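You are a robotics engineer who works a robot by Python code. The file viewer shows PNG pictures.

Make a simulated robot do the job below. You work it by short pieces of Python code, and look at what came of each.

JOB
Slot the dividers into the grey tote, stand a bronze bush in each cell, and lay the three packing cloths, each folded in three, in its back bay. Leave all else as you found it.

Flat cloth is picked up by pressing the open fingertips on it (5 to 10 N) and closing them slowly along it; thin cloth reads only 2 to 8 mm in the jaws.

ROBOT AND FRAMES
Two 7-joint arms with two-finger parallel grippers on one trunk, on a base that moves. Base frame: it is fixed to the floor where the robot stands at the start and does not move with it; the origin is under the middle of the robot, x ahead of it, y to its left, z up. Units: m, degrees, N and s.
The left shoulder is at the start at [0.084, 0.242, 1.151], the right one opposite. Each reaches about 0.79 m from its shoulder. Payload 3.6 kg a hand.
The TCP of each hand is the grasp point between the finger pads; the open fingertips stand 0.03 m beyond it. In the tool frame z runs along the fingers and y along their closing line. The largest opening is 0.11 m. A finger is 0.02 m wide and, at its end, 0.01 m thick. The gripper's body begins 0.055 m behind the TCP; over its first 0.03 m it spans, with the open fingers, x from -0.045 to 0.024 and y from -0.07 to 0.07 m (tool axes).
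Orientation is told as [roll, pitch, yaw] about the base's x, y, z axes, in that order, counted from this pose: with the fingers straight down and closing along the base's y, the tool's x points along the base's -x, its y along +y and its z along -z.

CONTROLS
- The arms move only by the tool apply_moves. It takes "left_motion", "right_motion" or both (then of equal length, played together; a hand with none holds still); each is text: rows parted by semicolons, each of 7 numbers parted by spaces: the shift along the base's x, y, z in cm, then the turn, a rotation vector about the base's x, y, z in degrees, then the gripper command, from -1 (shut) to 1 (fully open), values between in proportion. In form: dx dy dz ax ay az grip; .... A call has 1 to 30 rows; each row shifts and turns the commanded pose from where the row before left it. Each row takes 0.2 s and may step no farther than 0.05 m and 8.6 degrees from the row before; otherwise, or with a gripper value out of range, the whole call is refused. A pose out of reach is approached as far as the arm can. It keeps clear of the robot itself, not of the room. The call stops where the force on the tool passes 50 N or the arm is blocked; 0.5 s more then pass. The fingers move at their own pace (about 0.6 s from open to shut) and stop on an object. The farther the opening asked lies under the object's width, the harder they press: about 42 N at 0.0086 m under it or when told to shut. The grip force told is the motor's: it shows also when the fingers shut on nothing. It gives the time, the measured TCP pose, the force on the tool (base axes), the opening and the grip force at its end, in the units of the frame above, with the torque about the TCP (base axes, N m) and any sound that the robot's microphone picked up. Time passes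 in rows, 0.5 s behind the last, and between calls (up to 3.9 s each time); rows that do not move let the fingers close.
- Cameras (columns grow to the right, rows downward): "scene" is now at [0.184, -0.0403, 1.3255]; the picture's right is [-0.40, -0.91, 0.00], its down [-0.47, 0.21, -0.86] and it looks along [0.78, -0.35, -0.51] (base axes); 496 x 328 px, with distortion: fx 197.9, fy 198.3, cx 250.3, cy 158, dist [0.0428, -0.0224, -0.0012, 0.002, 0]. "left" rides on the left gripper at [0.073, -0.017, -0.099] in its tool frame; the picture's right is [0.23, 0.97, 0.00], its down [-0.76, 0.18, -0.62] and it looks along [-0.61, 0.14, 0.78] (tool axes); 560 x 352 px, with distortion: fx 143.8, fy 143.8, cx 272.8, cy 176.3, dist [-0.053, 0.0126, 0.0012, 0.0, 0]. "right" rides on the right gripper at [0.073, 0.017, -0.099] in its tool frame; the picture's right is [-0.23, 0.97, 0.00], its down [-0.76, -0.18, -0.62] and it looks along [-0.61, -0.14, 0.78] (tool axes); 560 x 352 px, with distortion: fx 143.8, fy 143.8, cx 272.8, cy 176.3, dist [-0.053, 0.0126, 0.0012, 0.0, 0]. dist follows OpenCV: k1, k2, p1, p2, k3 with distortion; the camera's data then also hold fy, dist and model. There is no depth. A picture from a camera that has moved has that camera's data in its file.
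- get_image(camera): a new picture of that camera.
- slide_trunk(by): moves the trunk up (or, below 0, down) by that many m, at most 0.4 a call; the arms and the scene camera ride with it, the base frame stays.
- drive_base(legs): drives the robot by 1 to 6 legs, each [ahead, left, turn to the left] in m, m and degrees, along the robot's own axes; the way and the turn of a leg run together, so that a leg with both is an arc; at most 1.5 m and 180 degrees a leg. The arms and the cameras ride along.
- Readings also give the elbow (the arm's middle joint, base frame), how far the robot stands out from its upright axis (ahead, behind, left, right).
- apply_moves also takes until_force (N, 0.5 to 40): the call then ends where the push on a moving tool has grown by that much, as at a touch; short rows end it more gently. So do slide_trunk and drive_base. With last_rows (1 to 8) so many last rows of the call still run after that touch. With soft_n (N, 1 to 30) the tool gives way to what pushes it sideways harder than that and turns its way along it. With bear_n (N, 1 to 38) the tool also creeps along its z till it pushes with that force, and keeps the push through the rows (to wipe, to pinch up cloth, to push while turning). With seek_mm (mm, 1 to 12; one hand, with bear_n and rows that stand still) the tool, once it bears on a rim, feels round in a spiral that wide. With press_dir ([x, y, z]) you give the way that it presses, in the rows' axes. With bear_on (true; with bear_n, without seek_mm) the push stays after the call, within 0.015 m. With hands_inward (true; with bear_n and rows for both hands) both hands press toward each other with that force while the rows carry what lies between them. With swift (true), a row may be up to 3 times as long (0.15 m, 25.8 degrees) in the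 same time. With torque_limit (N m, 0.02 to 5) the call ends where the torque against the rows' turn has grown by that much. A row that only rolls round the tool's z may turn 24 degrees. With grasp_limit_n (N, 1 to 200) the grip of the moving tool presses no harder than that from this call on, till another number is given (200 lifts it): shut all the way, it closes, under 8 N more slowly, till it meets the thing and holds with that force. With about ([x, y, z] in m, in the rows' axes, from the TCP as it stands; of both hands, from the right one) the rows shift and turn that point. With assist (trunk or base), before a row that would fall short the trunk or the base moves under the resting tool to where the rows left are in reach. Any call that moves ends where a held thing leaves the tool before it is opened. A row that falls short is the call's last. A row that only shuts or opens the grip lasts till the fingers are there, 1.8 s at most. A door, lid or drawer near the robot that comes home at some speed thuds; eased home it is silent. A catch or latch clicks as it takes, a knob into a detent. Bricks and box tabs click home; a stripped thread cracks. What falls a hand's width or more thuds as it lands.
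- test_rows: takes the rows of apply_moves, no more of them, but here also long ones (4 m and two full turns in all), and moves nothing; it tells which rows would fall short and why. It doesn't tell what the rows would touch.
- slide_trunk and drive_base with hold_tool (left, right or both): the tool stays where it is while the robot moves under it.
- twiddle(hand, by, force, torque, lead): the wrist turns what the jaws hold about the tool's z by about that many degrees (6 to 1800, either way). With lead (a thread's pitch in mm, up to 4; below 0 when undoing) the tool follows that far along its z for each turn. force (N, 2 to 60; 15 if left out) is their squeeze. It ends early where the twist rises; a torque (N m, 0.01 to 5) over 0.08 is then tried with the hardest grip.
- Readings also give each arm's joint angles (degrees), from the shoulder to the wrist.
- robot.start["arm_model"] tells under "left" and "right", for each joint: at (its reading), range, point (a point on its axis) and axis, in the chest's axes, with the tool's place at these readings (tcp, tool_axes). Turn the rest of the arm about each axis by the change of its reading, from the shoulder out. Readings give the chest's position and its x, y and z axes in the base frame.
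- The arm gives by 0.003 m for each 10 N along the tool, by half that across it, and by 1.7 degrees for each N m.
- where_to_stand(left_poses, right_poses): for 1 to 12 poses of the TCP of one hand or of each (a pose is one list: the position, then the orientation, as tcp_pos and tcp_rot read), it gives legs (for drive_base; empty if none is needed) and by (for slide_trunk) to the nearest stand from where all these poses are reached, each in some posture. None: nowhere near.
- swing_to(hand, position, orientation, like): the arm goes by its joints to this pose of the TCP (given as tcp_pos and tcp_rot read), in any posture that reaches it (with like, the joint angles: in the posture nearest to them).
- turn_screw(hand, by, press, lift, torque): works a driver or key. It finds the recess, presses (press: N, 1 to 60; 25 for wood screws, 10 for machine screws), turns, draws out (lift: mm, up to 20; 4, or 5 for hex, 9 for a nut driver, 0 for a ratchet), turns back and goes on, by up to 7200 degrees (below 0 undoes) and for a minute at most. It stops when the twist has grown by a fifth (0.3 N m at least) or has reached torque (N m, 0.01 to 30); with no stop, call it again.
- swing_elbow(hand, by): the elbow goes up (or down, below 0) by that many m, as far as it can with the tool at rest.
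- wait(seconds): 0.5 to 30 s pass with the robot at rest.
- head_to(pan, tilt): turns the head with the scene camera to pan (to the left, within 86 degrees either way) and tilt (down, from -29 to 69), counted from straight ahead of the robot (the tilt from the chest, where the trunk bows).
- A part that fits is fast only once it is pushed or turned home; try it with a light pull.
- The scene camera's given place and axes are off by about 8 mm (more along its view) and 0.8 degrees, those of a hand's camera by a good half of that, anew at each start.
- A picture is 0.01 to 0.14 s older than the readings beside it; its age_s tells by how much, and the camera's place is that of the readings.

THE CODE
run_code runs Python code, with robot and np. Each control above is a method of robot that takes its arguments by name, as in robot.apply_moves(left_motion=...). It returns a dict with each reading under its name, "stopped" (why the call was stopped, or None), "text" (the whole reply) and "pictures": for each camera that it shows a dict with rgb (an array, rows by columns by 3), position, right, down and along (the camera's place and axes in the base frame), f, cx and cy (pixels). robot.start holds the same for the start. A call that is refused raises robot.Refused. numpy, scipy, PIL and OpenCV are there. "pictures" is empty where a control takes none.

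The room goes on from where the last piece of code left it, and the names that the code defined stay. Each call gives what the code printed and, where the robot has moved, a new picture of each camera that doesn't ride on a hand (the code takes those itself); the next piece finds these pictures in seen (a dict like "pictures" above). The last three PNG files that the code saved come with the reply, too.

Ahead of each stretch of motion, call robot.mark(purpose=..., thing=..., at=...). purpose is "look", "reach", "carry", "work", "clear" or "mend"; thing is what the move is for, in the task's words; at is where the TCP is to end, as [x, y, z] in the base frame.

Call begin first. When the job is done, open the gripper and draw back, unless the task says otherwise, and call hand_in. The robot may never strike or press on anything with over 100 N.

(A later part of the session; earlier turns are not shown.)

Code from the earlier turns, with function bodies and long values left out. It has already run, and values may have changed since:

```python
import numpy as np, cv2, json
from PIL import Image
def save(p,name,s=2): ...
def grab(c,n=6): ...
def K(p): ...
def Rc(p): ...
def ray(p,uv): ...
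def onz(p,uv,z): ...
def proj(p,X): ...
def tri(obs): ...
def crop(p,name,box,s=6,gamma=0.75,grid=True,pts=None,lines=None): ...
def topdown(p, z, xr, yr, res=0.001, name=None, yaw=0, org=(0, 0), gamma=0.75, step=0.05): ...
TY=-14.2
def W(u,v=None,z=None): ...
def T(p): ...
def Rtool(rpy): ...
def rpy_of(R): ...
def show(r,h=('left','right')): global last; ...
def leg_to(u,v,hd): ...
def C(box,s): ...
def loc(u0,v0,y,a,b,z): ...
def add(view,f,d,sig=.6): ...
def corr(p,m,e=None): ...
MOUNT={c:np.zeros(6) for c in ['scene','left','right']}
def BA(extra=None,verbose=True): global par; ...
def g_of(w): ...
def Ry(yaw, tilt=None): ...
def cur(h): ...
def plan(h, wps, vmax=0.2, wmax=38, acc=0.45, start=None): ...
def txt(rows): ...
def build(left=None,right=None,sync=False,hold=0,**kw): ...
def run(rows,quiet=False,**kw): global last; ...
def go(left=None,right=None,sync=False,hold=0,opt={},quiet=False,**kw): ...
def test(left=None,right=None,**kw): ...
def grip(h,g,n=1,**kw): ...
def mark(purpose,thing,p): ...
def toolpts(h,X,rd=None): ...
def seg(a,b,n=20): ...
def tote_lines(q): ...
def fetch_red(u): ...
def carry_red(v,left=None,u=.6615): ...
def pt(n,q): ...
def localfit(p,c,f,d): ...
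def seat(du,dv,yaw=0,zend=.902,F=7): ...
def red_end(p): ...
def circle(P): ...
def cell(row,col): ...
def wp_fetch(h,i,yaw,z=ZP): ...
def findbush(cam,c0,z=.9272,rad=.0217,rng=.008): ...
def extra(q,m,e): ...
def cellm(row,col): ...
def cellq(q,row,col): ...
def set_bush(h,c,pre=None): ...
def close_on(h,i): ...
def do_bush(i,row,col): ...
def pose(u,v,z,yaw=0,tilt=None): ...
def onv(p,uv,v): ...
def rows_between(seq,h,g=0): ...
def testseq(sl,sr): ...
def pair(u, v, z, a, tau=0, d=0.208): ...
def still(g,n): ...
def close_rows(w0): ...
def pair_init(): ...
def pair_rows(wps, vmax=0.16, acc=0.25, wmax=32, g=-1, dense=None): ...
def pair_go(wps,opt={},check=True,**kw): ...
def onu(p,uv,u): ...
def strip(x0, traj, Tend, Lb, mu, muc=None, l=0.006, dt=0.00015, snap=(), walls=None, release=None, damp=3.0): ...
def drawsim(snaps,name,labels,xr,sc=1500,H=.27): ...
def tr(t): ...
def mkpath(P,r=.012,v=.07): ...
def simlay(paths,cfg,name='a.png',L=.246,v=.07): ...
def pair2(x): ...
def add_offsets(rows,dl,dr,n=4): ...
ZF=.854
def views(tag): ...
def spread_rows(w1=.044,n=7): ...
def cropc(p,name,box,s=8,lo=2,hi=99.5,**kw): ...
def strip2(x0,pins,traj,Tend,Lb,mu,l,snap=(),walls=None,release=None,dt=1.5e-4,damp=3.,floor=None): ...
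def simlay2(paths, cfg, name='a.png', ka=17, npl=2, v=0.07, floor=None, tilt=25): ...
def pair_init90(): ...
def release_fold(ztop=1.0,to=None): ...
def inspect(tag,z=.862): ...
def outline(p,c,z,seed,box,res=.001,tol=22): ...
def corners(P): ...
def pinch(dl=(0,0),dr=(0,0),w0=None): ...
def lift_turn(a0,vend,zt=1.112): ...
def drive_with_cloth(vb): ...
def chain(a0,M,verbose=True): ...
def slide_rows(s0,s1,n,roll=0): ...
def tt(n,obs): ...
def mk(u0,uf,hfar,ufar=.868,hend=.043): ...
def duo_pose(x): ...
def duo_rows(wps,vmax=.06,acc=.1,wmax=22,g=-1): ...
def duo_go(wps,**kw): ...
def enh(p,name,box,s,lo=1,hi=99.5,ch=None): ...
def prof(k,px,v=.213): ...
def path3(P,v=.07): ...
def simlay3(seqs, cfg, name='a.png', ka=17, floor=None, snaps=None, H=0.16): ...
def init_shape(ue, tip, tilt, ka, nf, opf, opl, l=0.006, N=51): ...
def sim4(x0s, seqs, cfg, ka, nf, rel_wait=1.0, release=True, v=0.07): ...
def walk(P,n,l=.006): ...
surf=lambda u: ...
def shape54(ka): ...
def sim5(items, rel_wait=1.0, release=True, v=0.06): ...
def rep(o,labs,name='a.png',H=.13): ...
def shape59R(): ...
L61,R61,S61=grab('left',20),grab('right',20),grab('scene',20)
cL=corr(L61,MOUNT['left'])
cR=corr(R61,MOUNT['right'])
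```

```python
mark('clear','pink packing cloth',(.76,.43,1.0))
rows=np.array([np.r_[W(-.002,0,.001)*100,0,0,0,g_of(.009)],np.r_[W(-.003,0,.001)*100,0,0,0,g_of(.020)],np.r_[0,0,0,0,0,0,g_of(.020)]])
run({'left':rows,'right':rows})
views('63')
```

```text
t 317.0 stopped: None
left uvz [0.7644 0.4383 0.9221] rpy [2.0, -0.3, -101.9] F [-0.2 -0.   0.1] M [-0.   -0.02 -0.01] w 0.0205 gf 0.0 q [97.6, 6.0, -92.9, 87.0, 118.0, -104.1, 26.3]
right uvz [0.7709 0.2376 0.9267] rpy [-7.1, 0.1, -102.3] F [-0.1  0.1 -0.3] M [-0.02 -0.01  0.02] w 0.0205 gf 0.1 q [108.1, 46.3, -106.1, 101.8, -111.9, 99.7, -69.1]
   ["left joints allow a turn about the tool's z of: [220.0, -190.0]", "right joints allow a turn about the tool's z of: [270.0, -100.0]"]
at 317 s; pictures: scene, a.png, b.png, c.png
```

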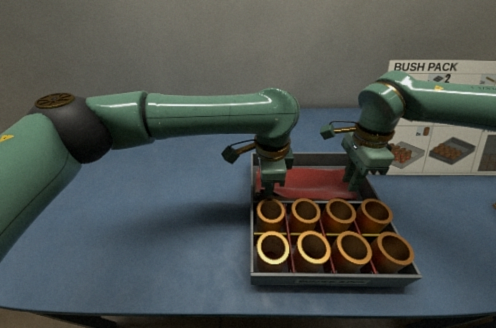

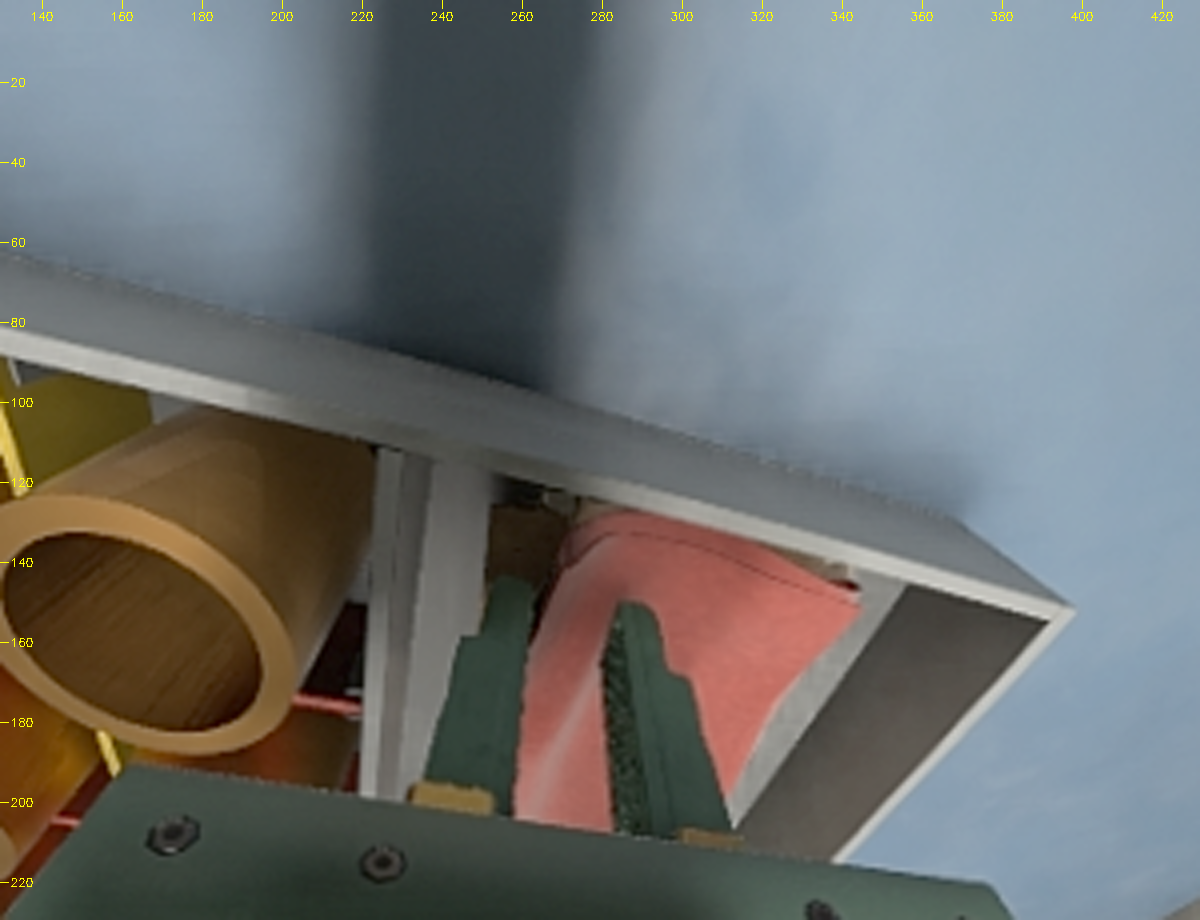

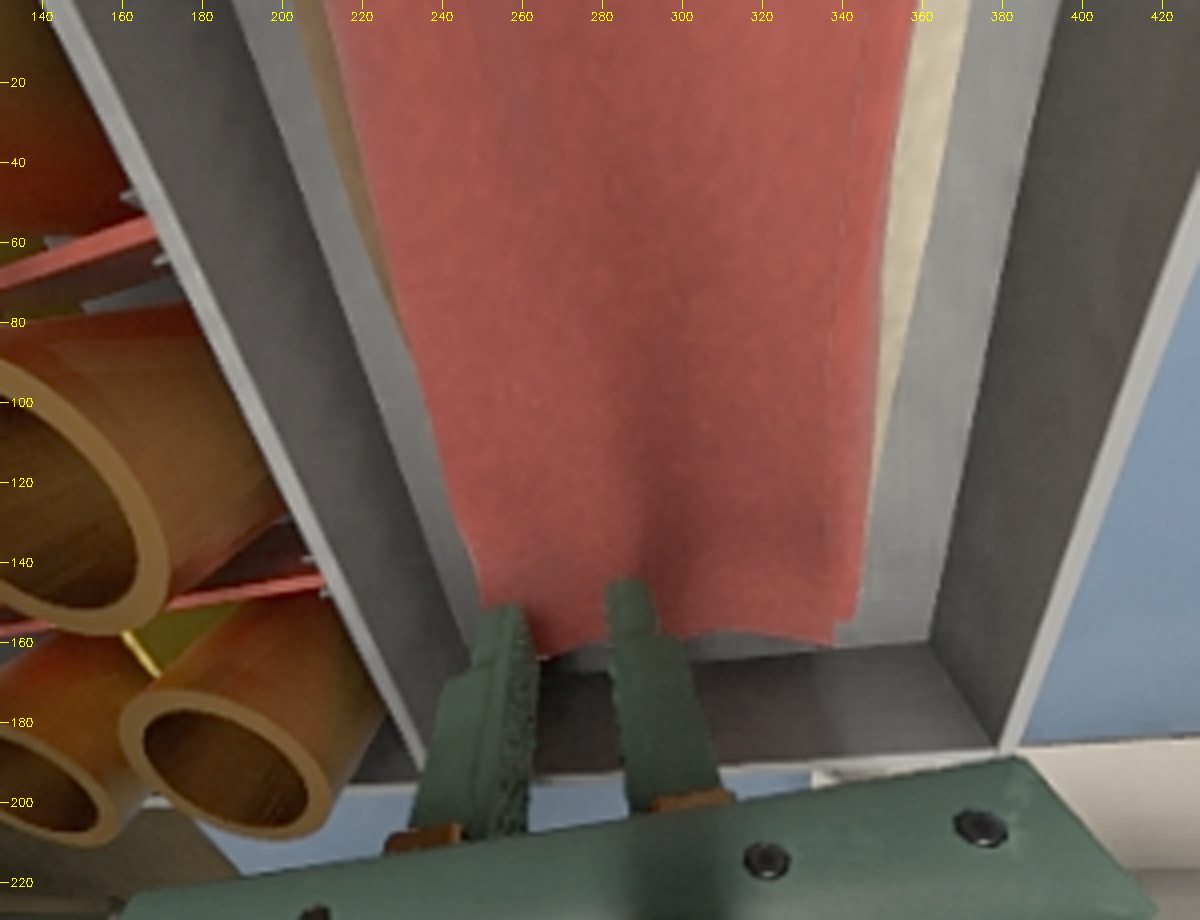

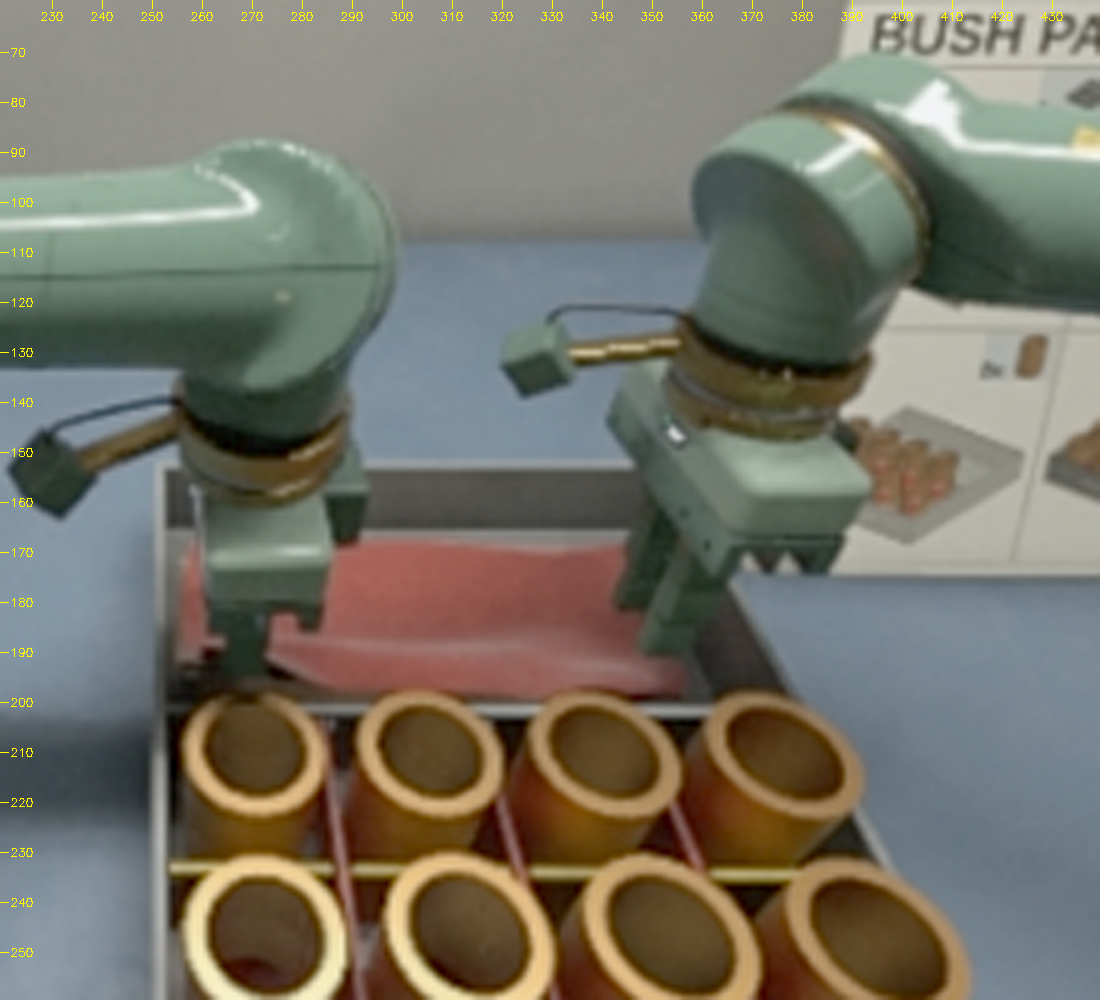

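```python
pl,_=cur('left'); pr,_=cur('right')
go(left=[dict(p=pl+[-.004,0,.06],r=.03,v=.09),dict(p=(.76,pl[1]-.01,1.0),R=Ry(-90),g=g_of(.045))],right=[dict(p=pr+[0,0,.06],r=.03,v=.09),dict(p=(.76,pr[1]-.01,1.0),R=Ry(-90),g=g_of(.045))],sync=True)
inspect('64',z=.878)
```

```text
t 318.8 stopped: None
left uvz [0.7602 0.429  1.    ] rpy [0.1, -0.1, -104.5] F [-0.3  0.   0.1] M [-0.01 -0.03 -0.02] w 0.0452 gf 0.1 q [106.8, 4.2, -90.1, 84.5, 132.1, -110.7, 26.1]
right uvz [0.7602 0.2275 0.9998] rpy [0.2, 0.1, -104.4] F [-0.   0.1 -0.3] M [-0.02 -0.01  0.  ] w 0.0449 gf 0.1 q [117.2, 52.3, -103.3, 110.6, -113.4, 104.3, -65.7]
   ["left joints allow a turn about the tool's z of: [230.0, -180.0]", "right joints allow a turn about the tool's z of: [270.0, -110.0]"]
at 319 s; pictures: scene, a.png, b.png, c.png
```

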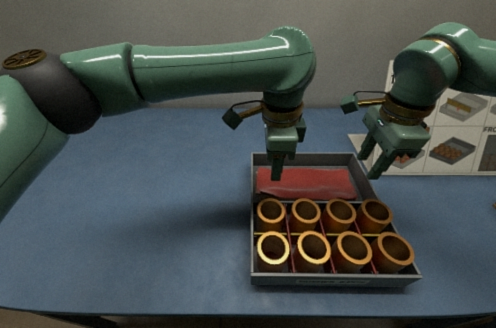

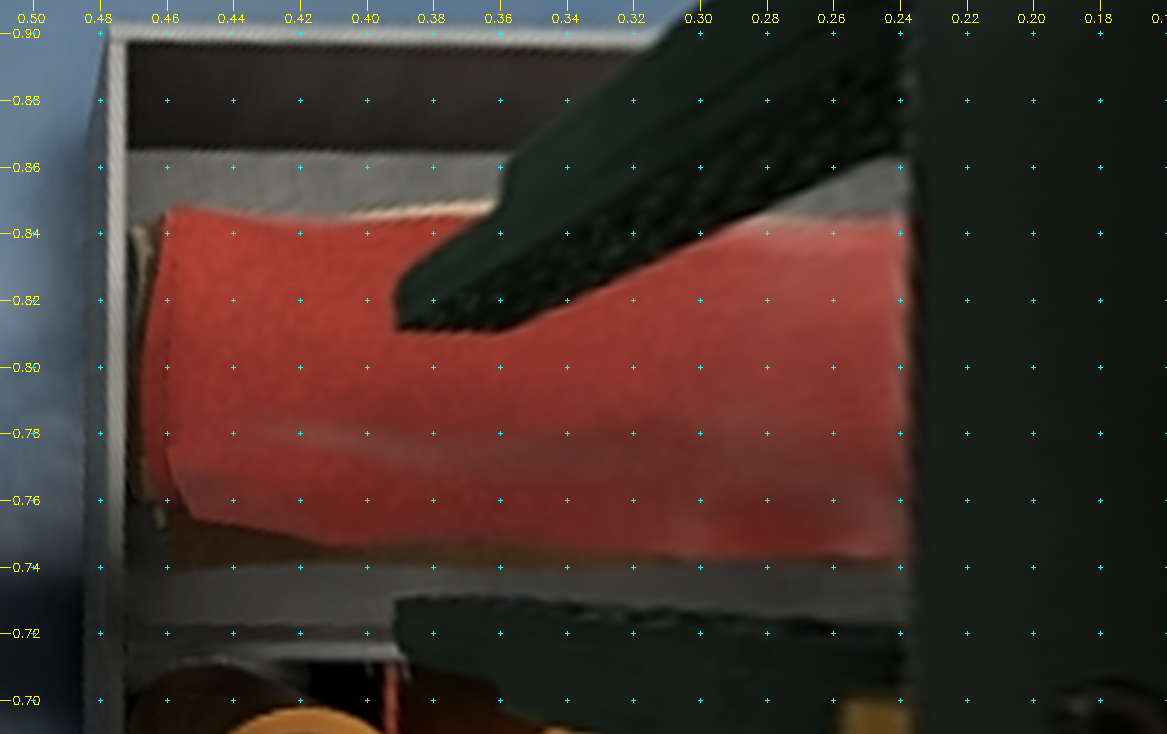

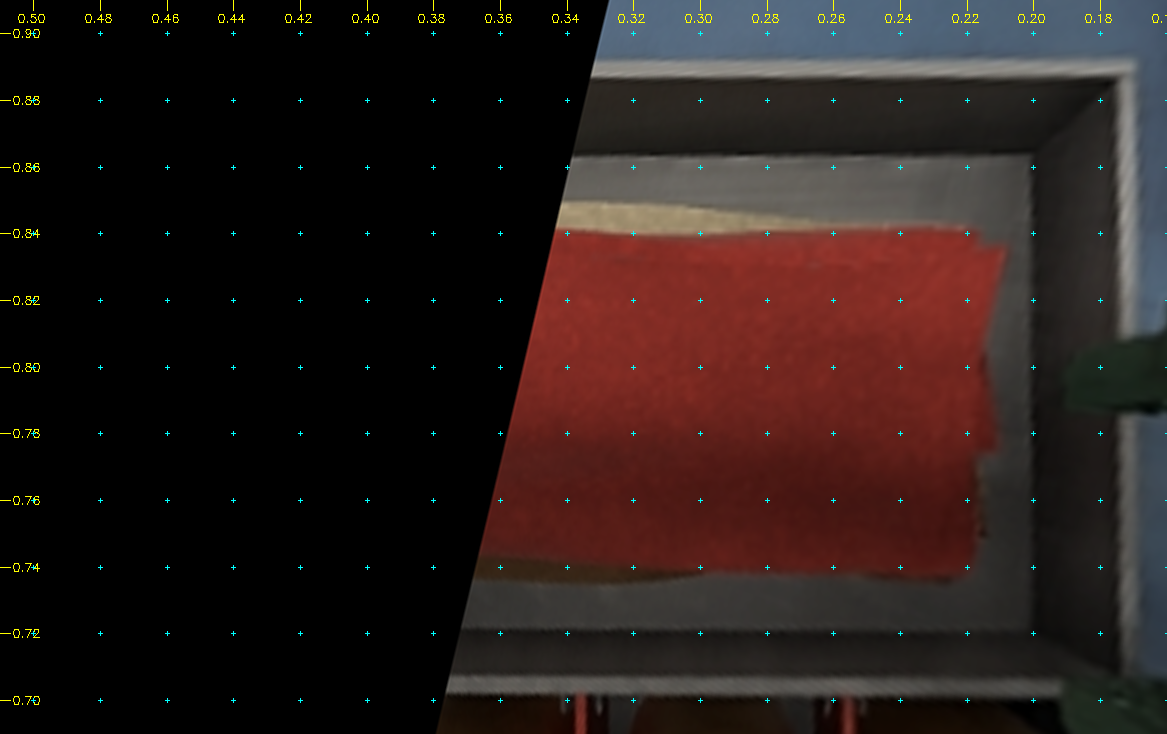

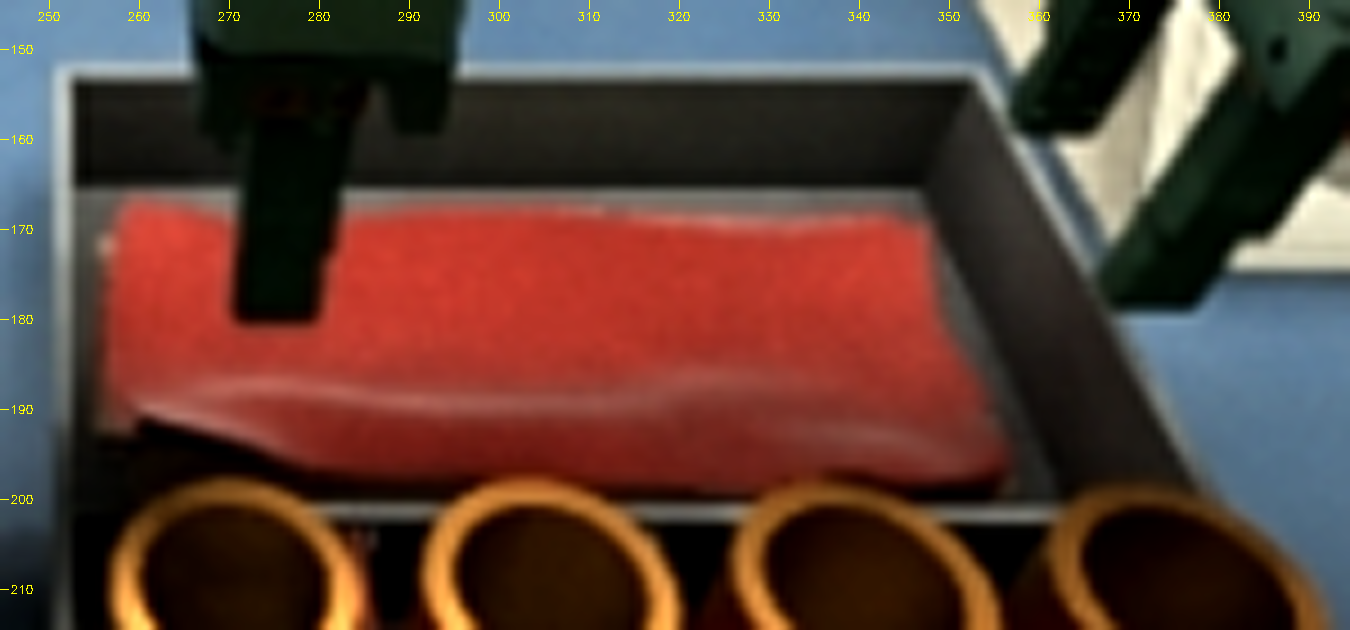

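```python
mark('clear','grey tote',(.65,.60,1.08))
KW=dict(left=[dict(p=(.74,.46,1.045),g=g_of(.07),r=.04),dict(p=(.65,.60,1.08),g=1)],right=[dict(p=(.74,.21,1.045),g=g_of(.07),r=.04),dict(p=(.65,.10,1.08),g=1)],sync=True)
rows=build(**KW); t=robot.test_rows(left_motion=txt(rows['left']),right_motion=txt(rows['right']))['text']; print(t); assert 'every row is in reach' in t
run(rows)
S=grab('scene',16); R=grab('right',12); L=grab('left',12)
cropc(S,'a.png',(235,135,440,300),6,lo=1)
crop(R,'b.png',(0,0,560,352),2.4,gamma=.7)
Image.fromarray(cv2.resize(robot.start['pictures']['scene']['rgb'],None,fx=2.5,fy=2.5,interpolation=cv2.INTER_CUBIC)).save('c.png')
```

```text
every row is in reach
t 320.9 stopped: None
left uvz [0.65   0.6003 1.0802] rpy [-0.1, 0.1, -104.1] F [0.1 0.2 0.2] M [-0.05  0.02 -0.01] w 0.1082 gf 0.1 q [123.0, 38.5, -88.6, 126.0, 150.2, -112.4, 35.1]
right uvz [0.6499 0.1003 1.0801] rpy [0.1, 0.3, -104.1] F [-0.6  0.  -0.2] M [-0.01 -0.08  0.  ] w 0.1082 gf 0.0 q [139.2, 81.8, -106.1, 124.5, -121.2, 132.6, -94.6]
   ["left joints allow a turn about the tool's z of: [230.0, -190.0]", "right joints allow a turn about the tool's z of: [270.0, -80.0]"]
at 321 s; pictures: scene, a.png, b.png, c.png
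```

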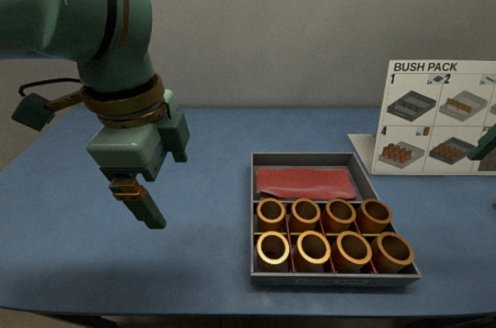

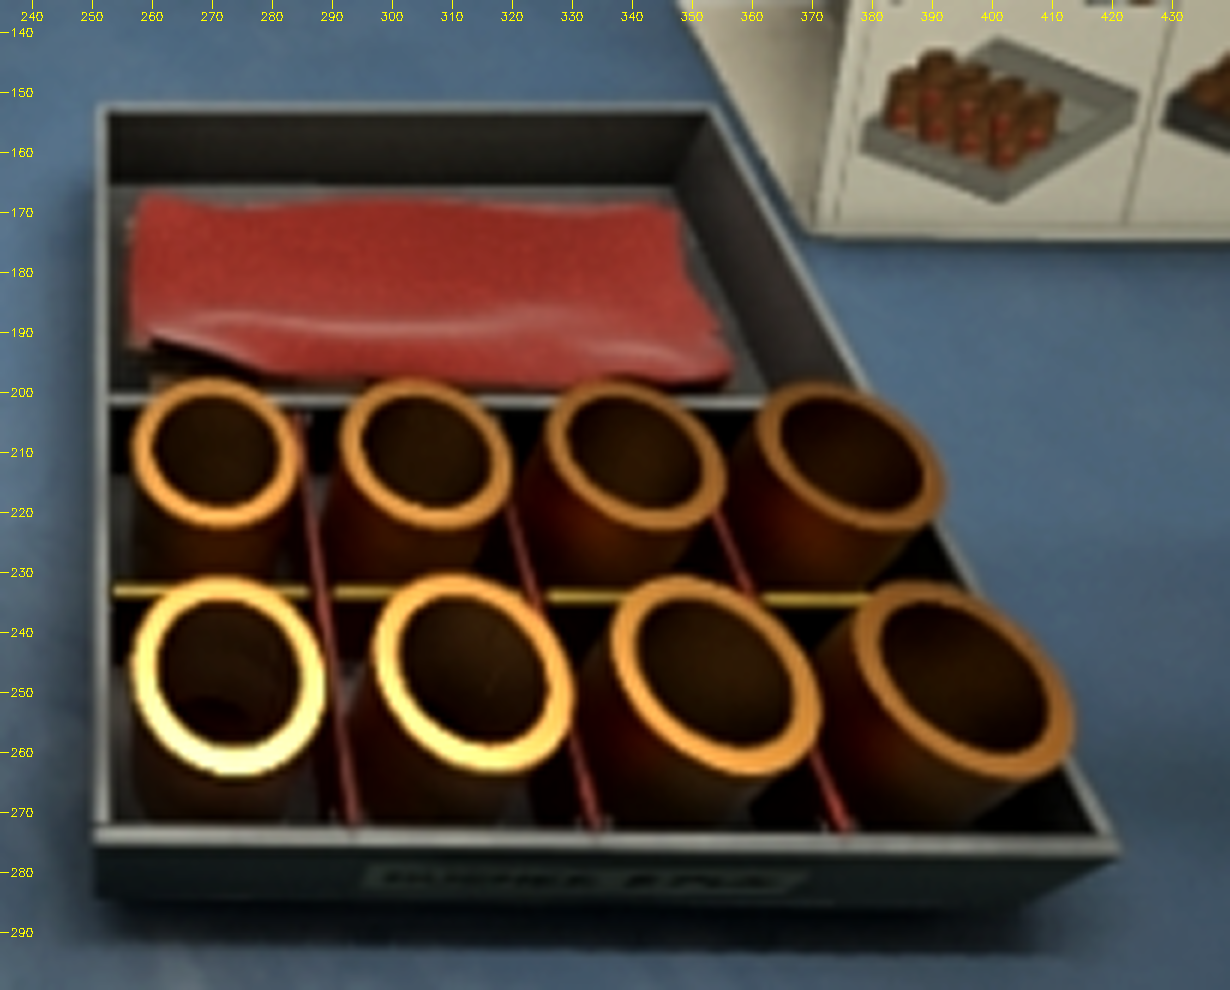

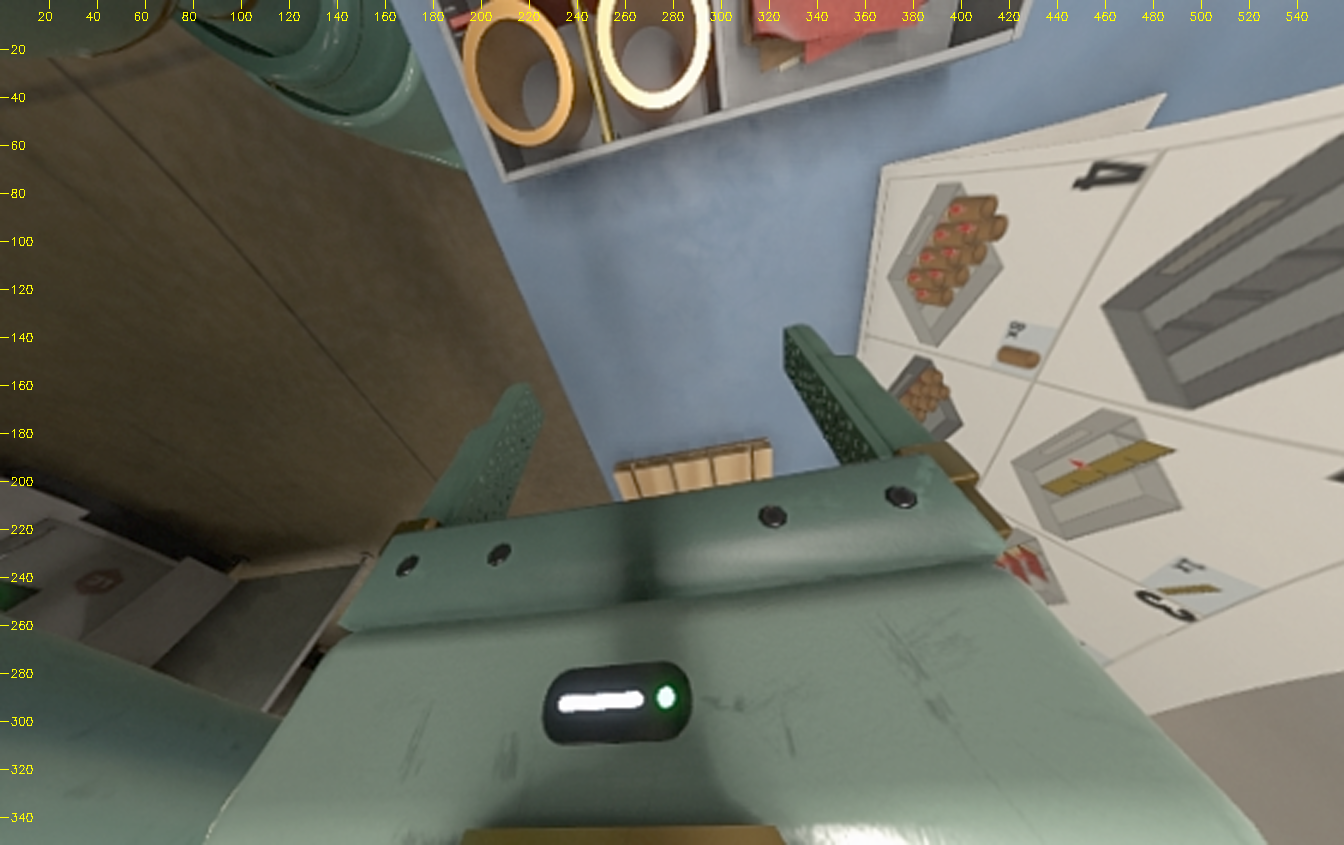

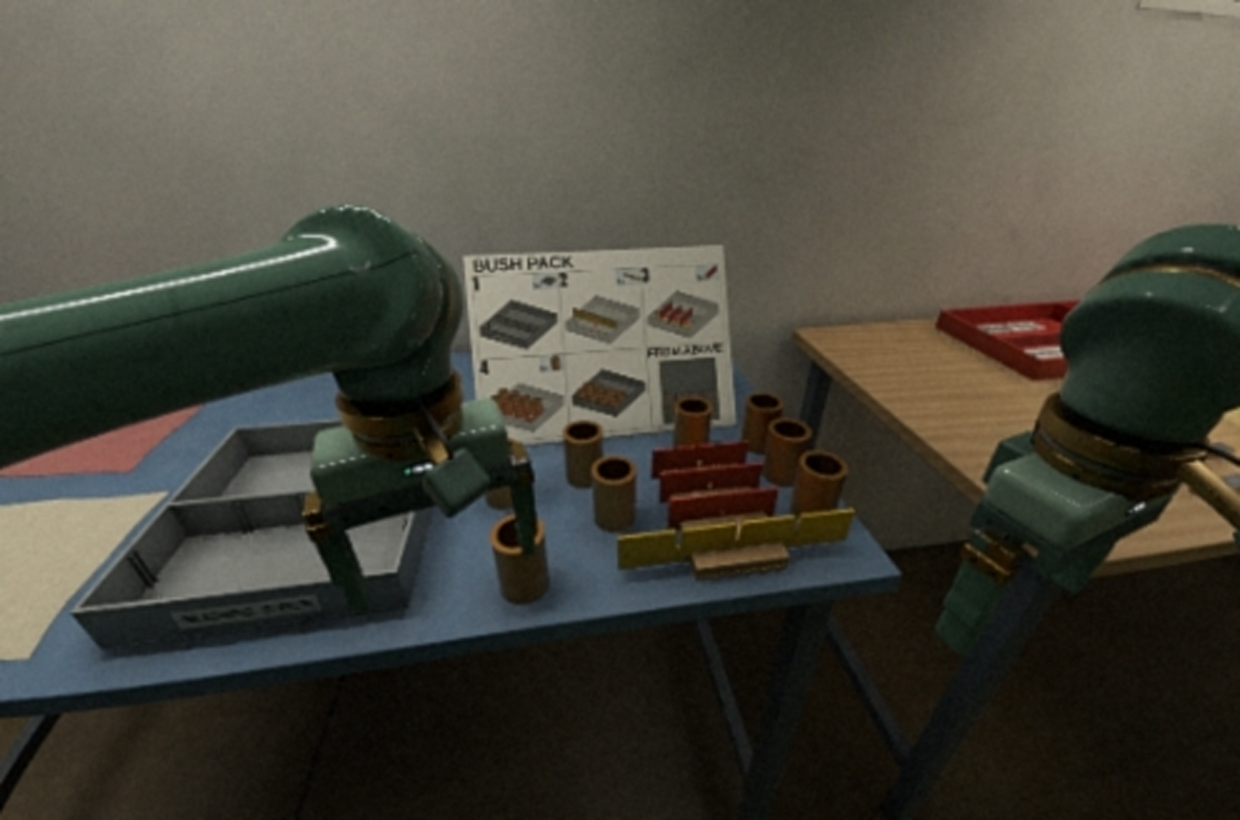

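```python
S0_=corr(robot.start['pictures']['scene'],MOUNT['scene']); cS=corr(S,MOUNT['scene']); cR=corr(R,MOUNT['right'])
f=C((0,0),2.5); g=C((235,135),6); h_=C((0,0),2.4)
tt('card top left',[(S0_,f(464,256)),(cS,(388.3,60.3))])
print('tote front-left rim corner, start / now',T(onz(S0_,np.array(f(74,611)),.904)).round(3),T(onz(cS,np.array(g(96,838)),.904)).round(3))
print('tote back-left rim corner, start / now',T(onz(S0_,np.array(f(237,428)),.904)).round(3),T(onz(cS,np.array(g(99,105)),.904)).round(3))
print('rack front-left top corner, start / now',T(onz(S0_,np.array(f(695,570)),.862)).round(3),T(onz(cR,np.array(h_(614,466)),.862)).round(3))
crop(R,'a.png',(295,0,425,50),10,gamma=.7)
```

```text
card top left [0.9994 0.1336 1.1098] [array([0. , 0.1]), array([ 0. , -0.1])]
tote front-left rim corner, start / now [[0.571 0.478 0.904]] [[0.57  0.48  0.904]]
tote back-left rim corner, start / now [[0.881 0.475 0.904]] [[0.883 0.478 0.904]]
rack front-left top corner, start / now [[ 0.552 -0.128  0.862]] [[ 0.542 -0.129  0.862]]
at 321 s; pictures: a.png
```

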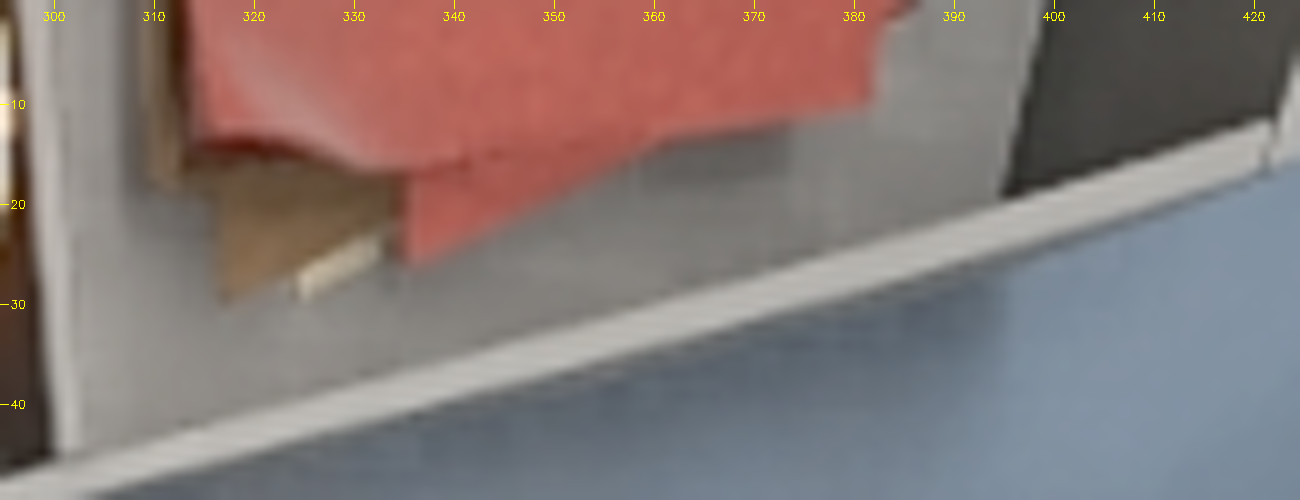

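Request:
hand_in()

```text
Handed in.
```

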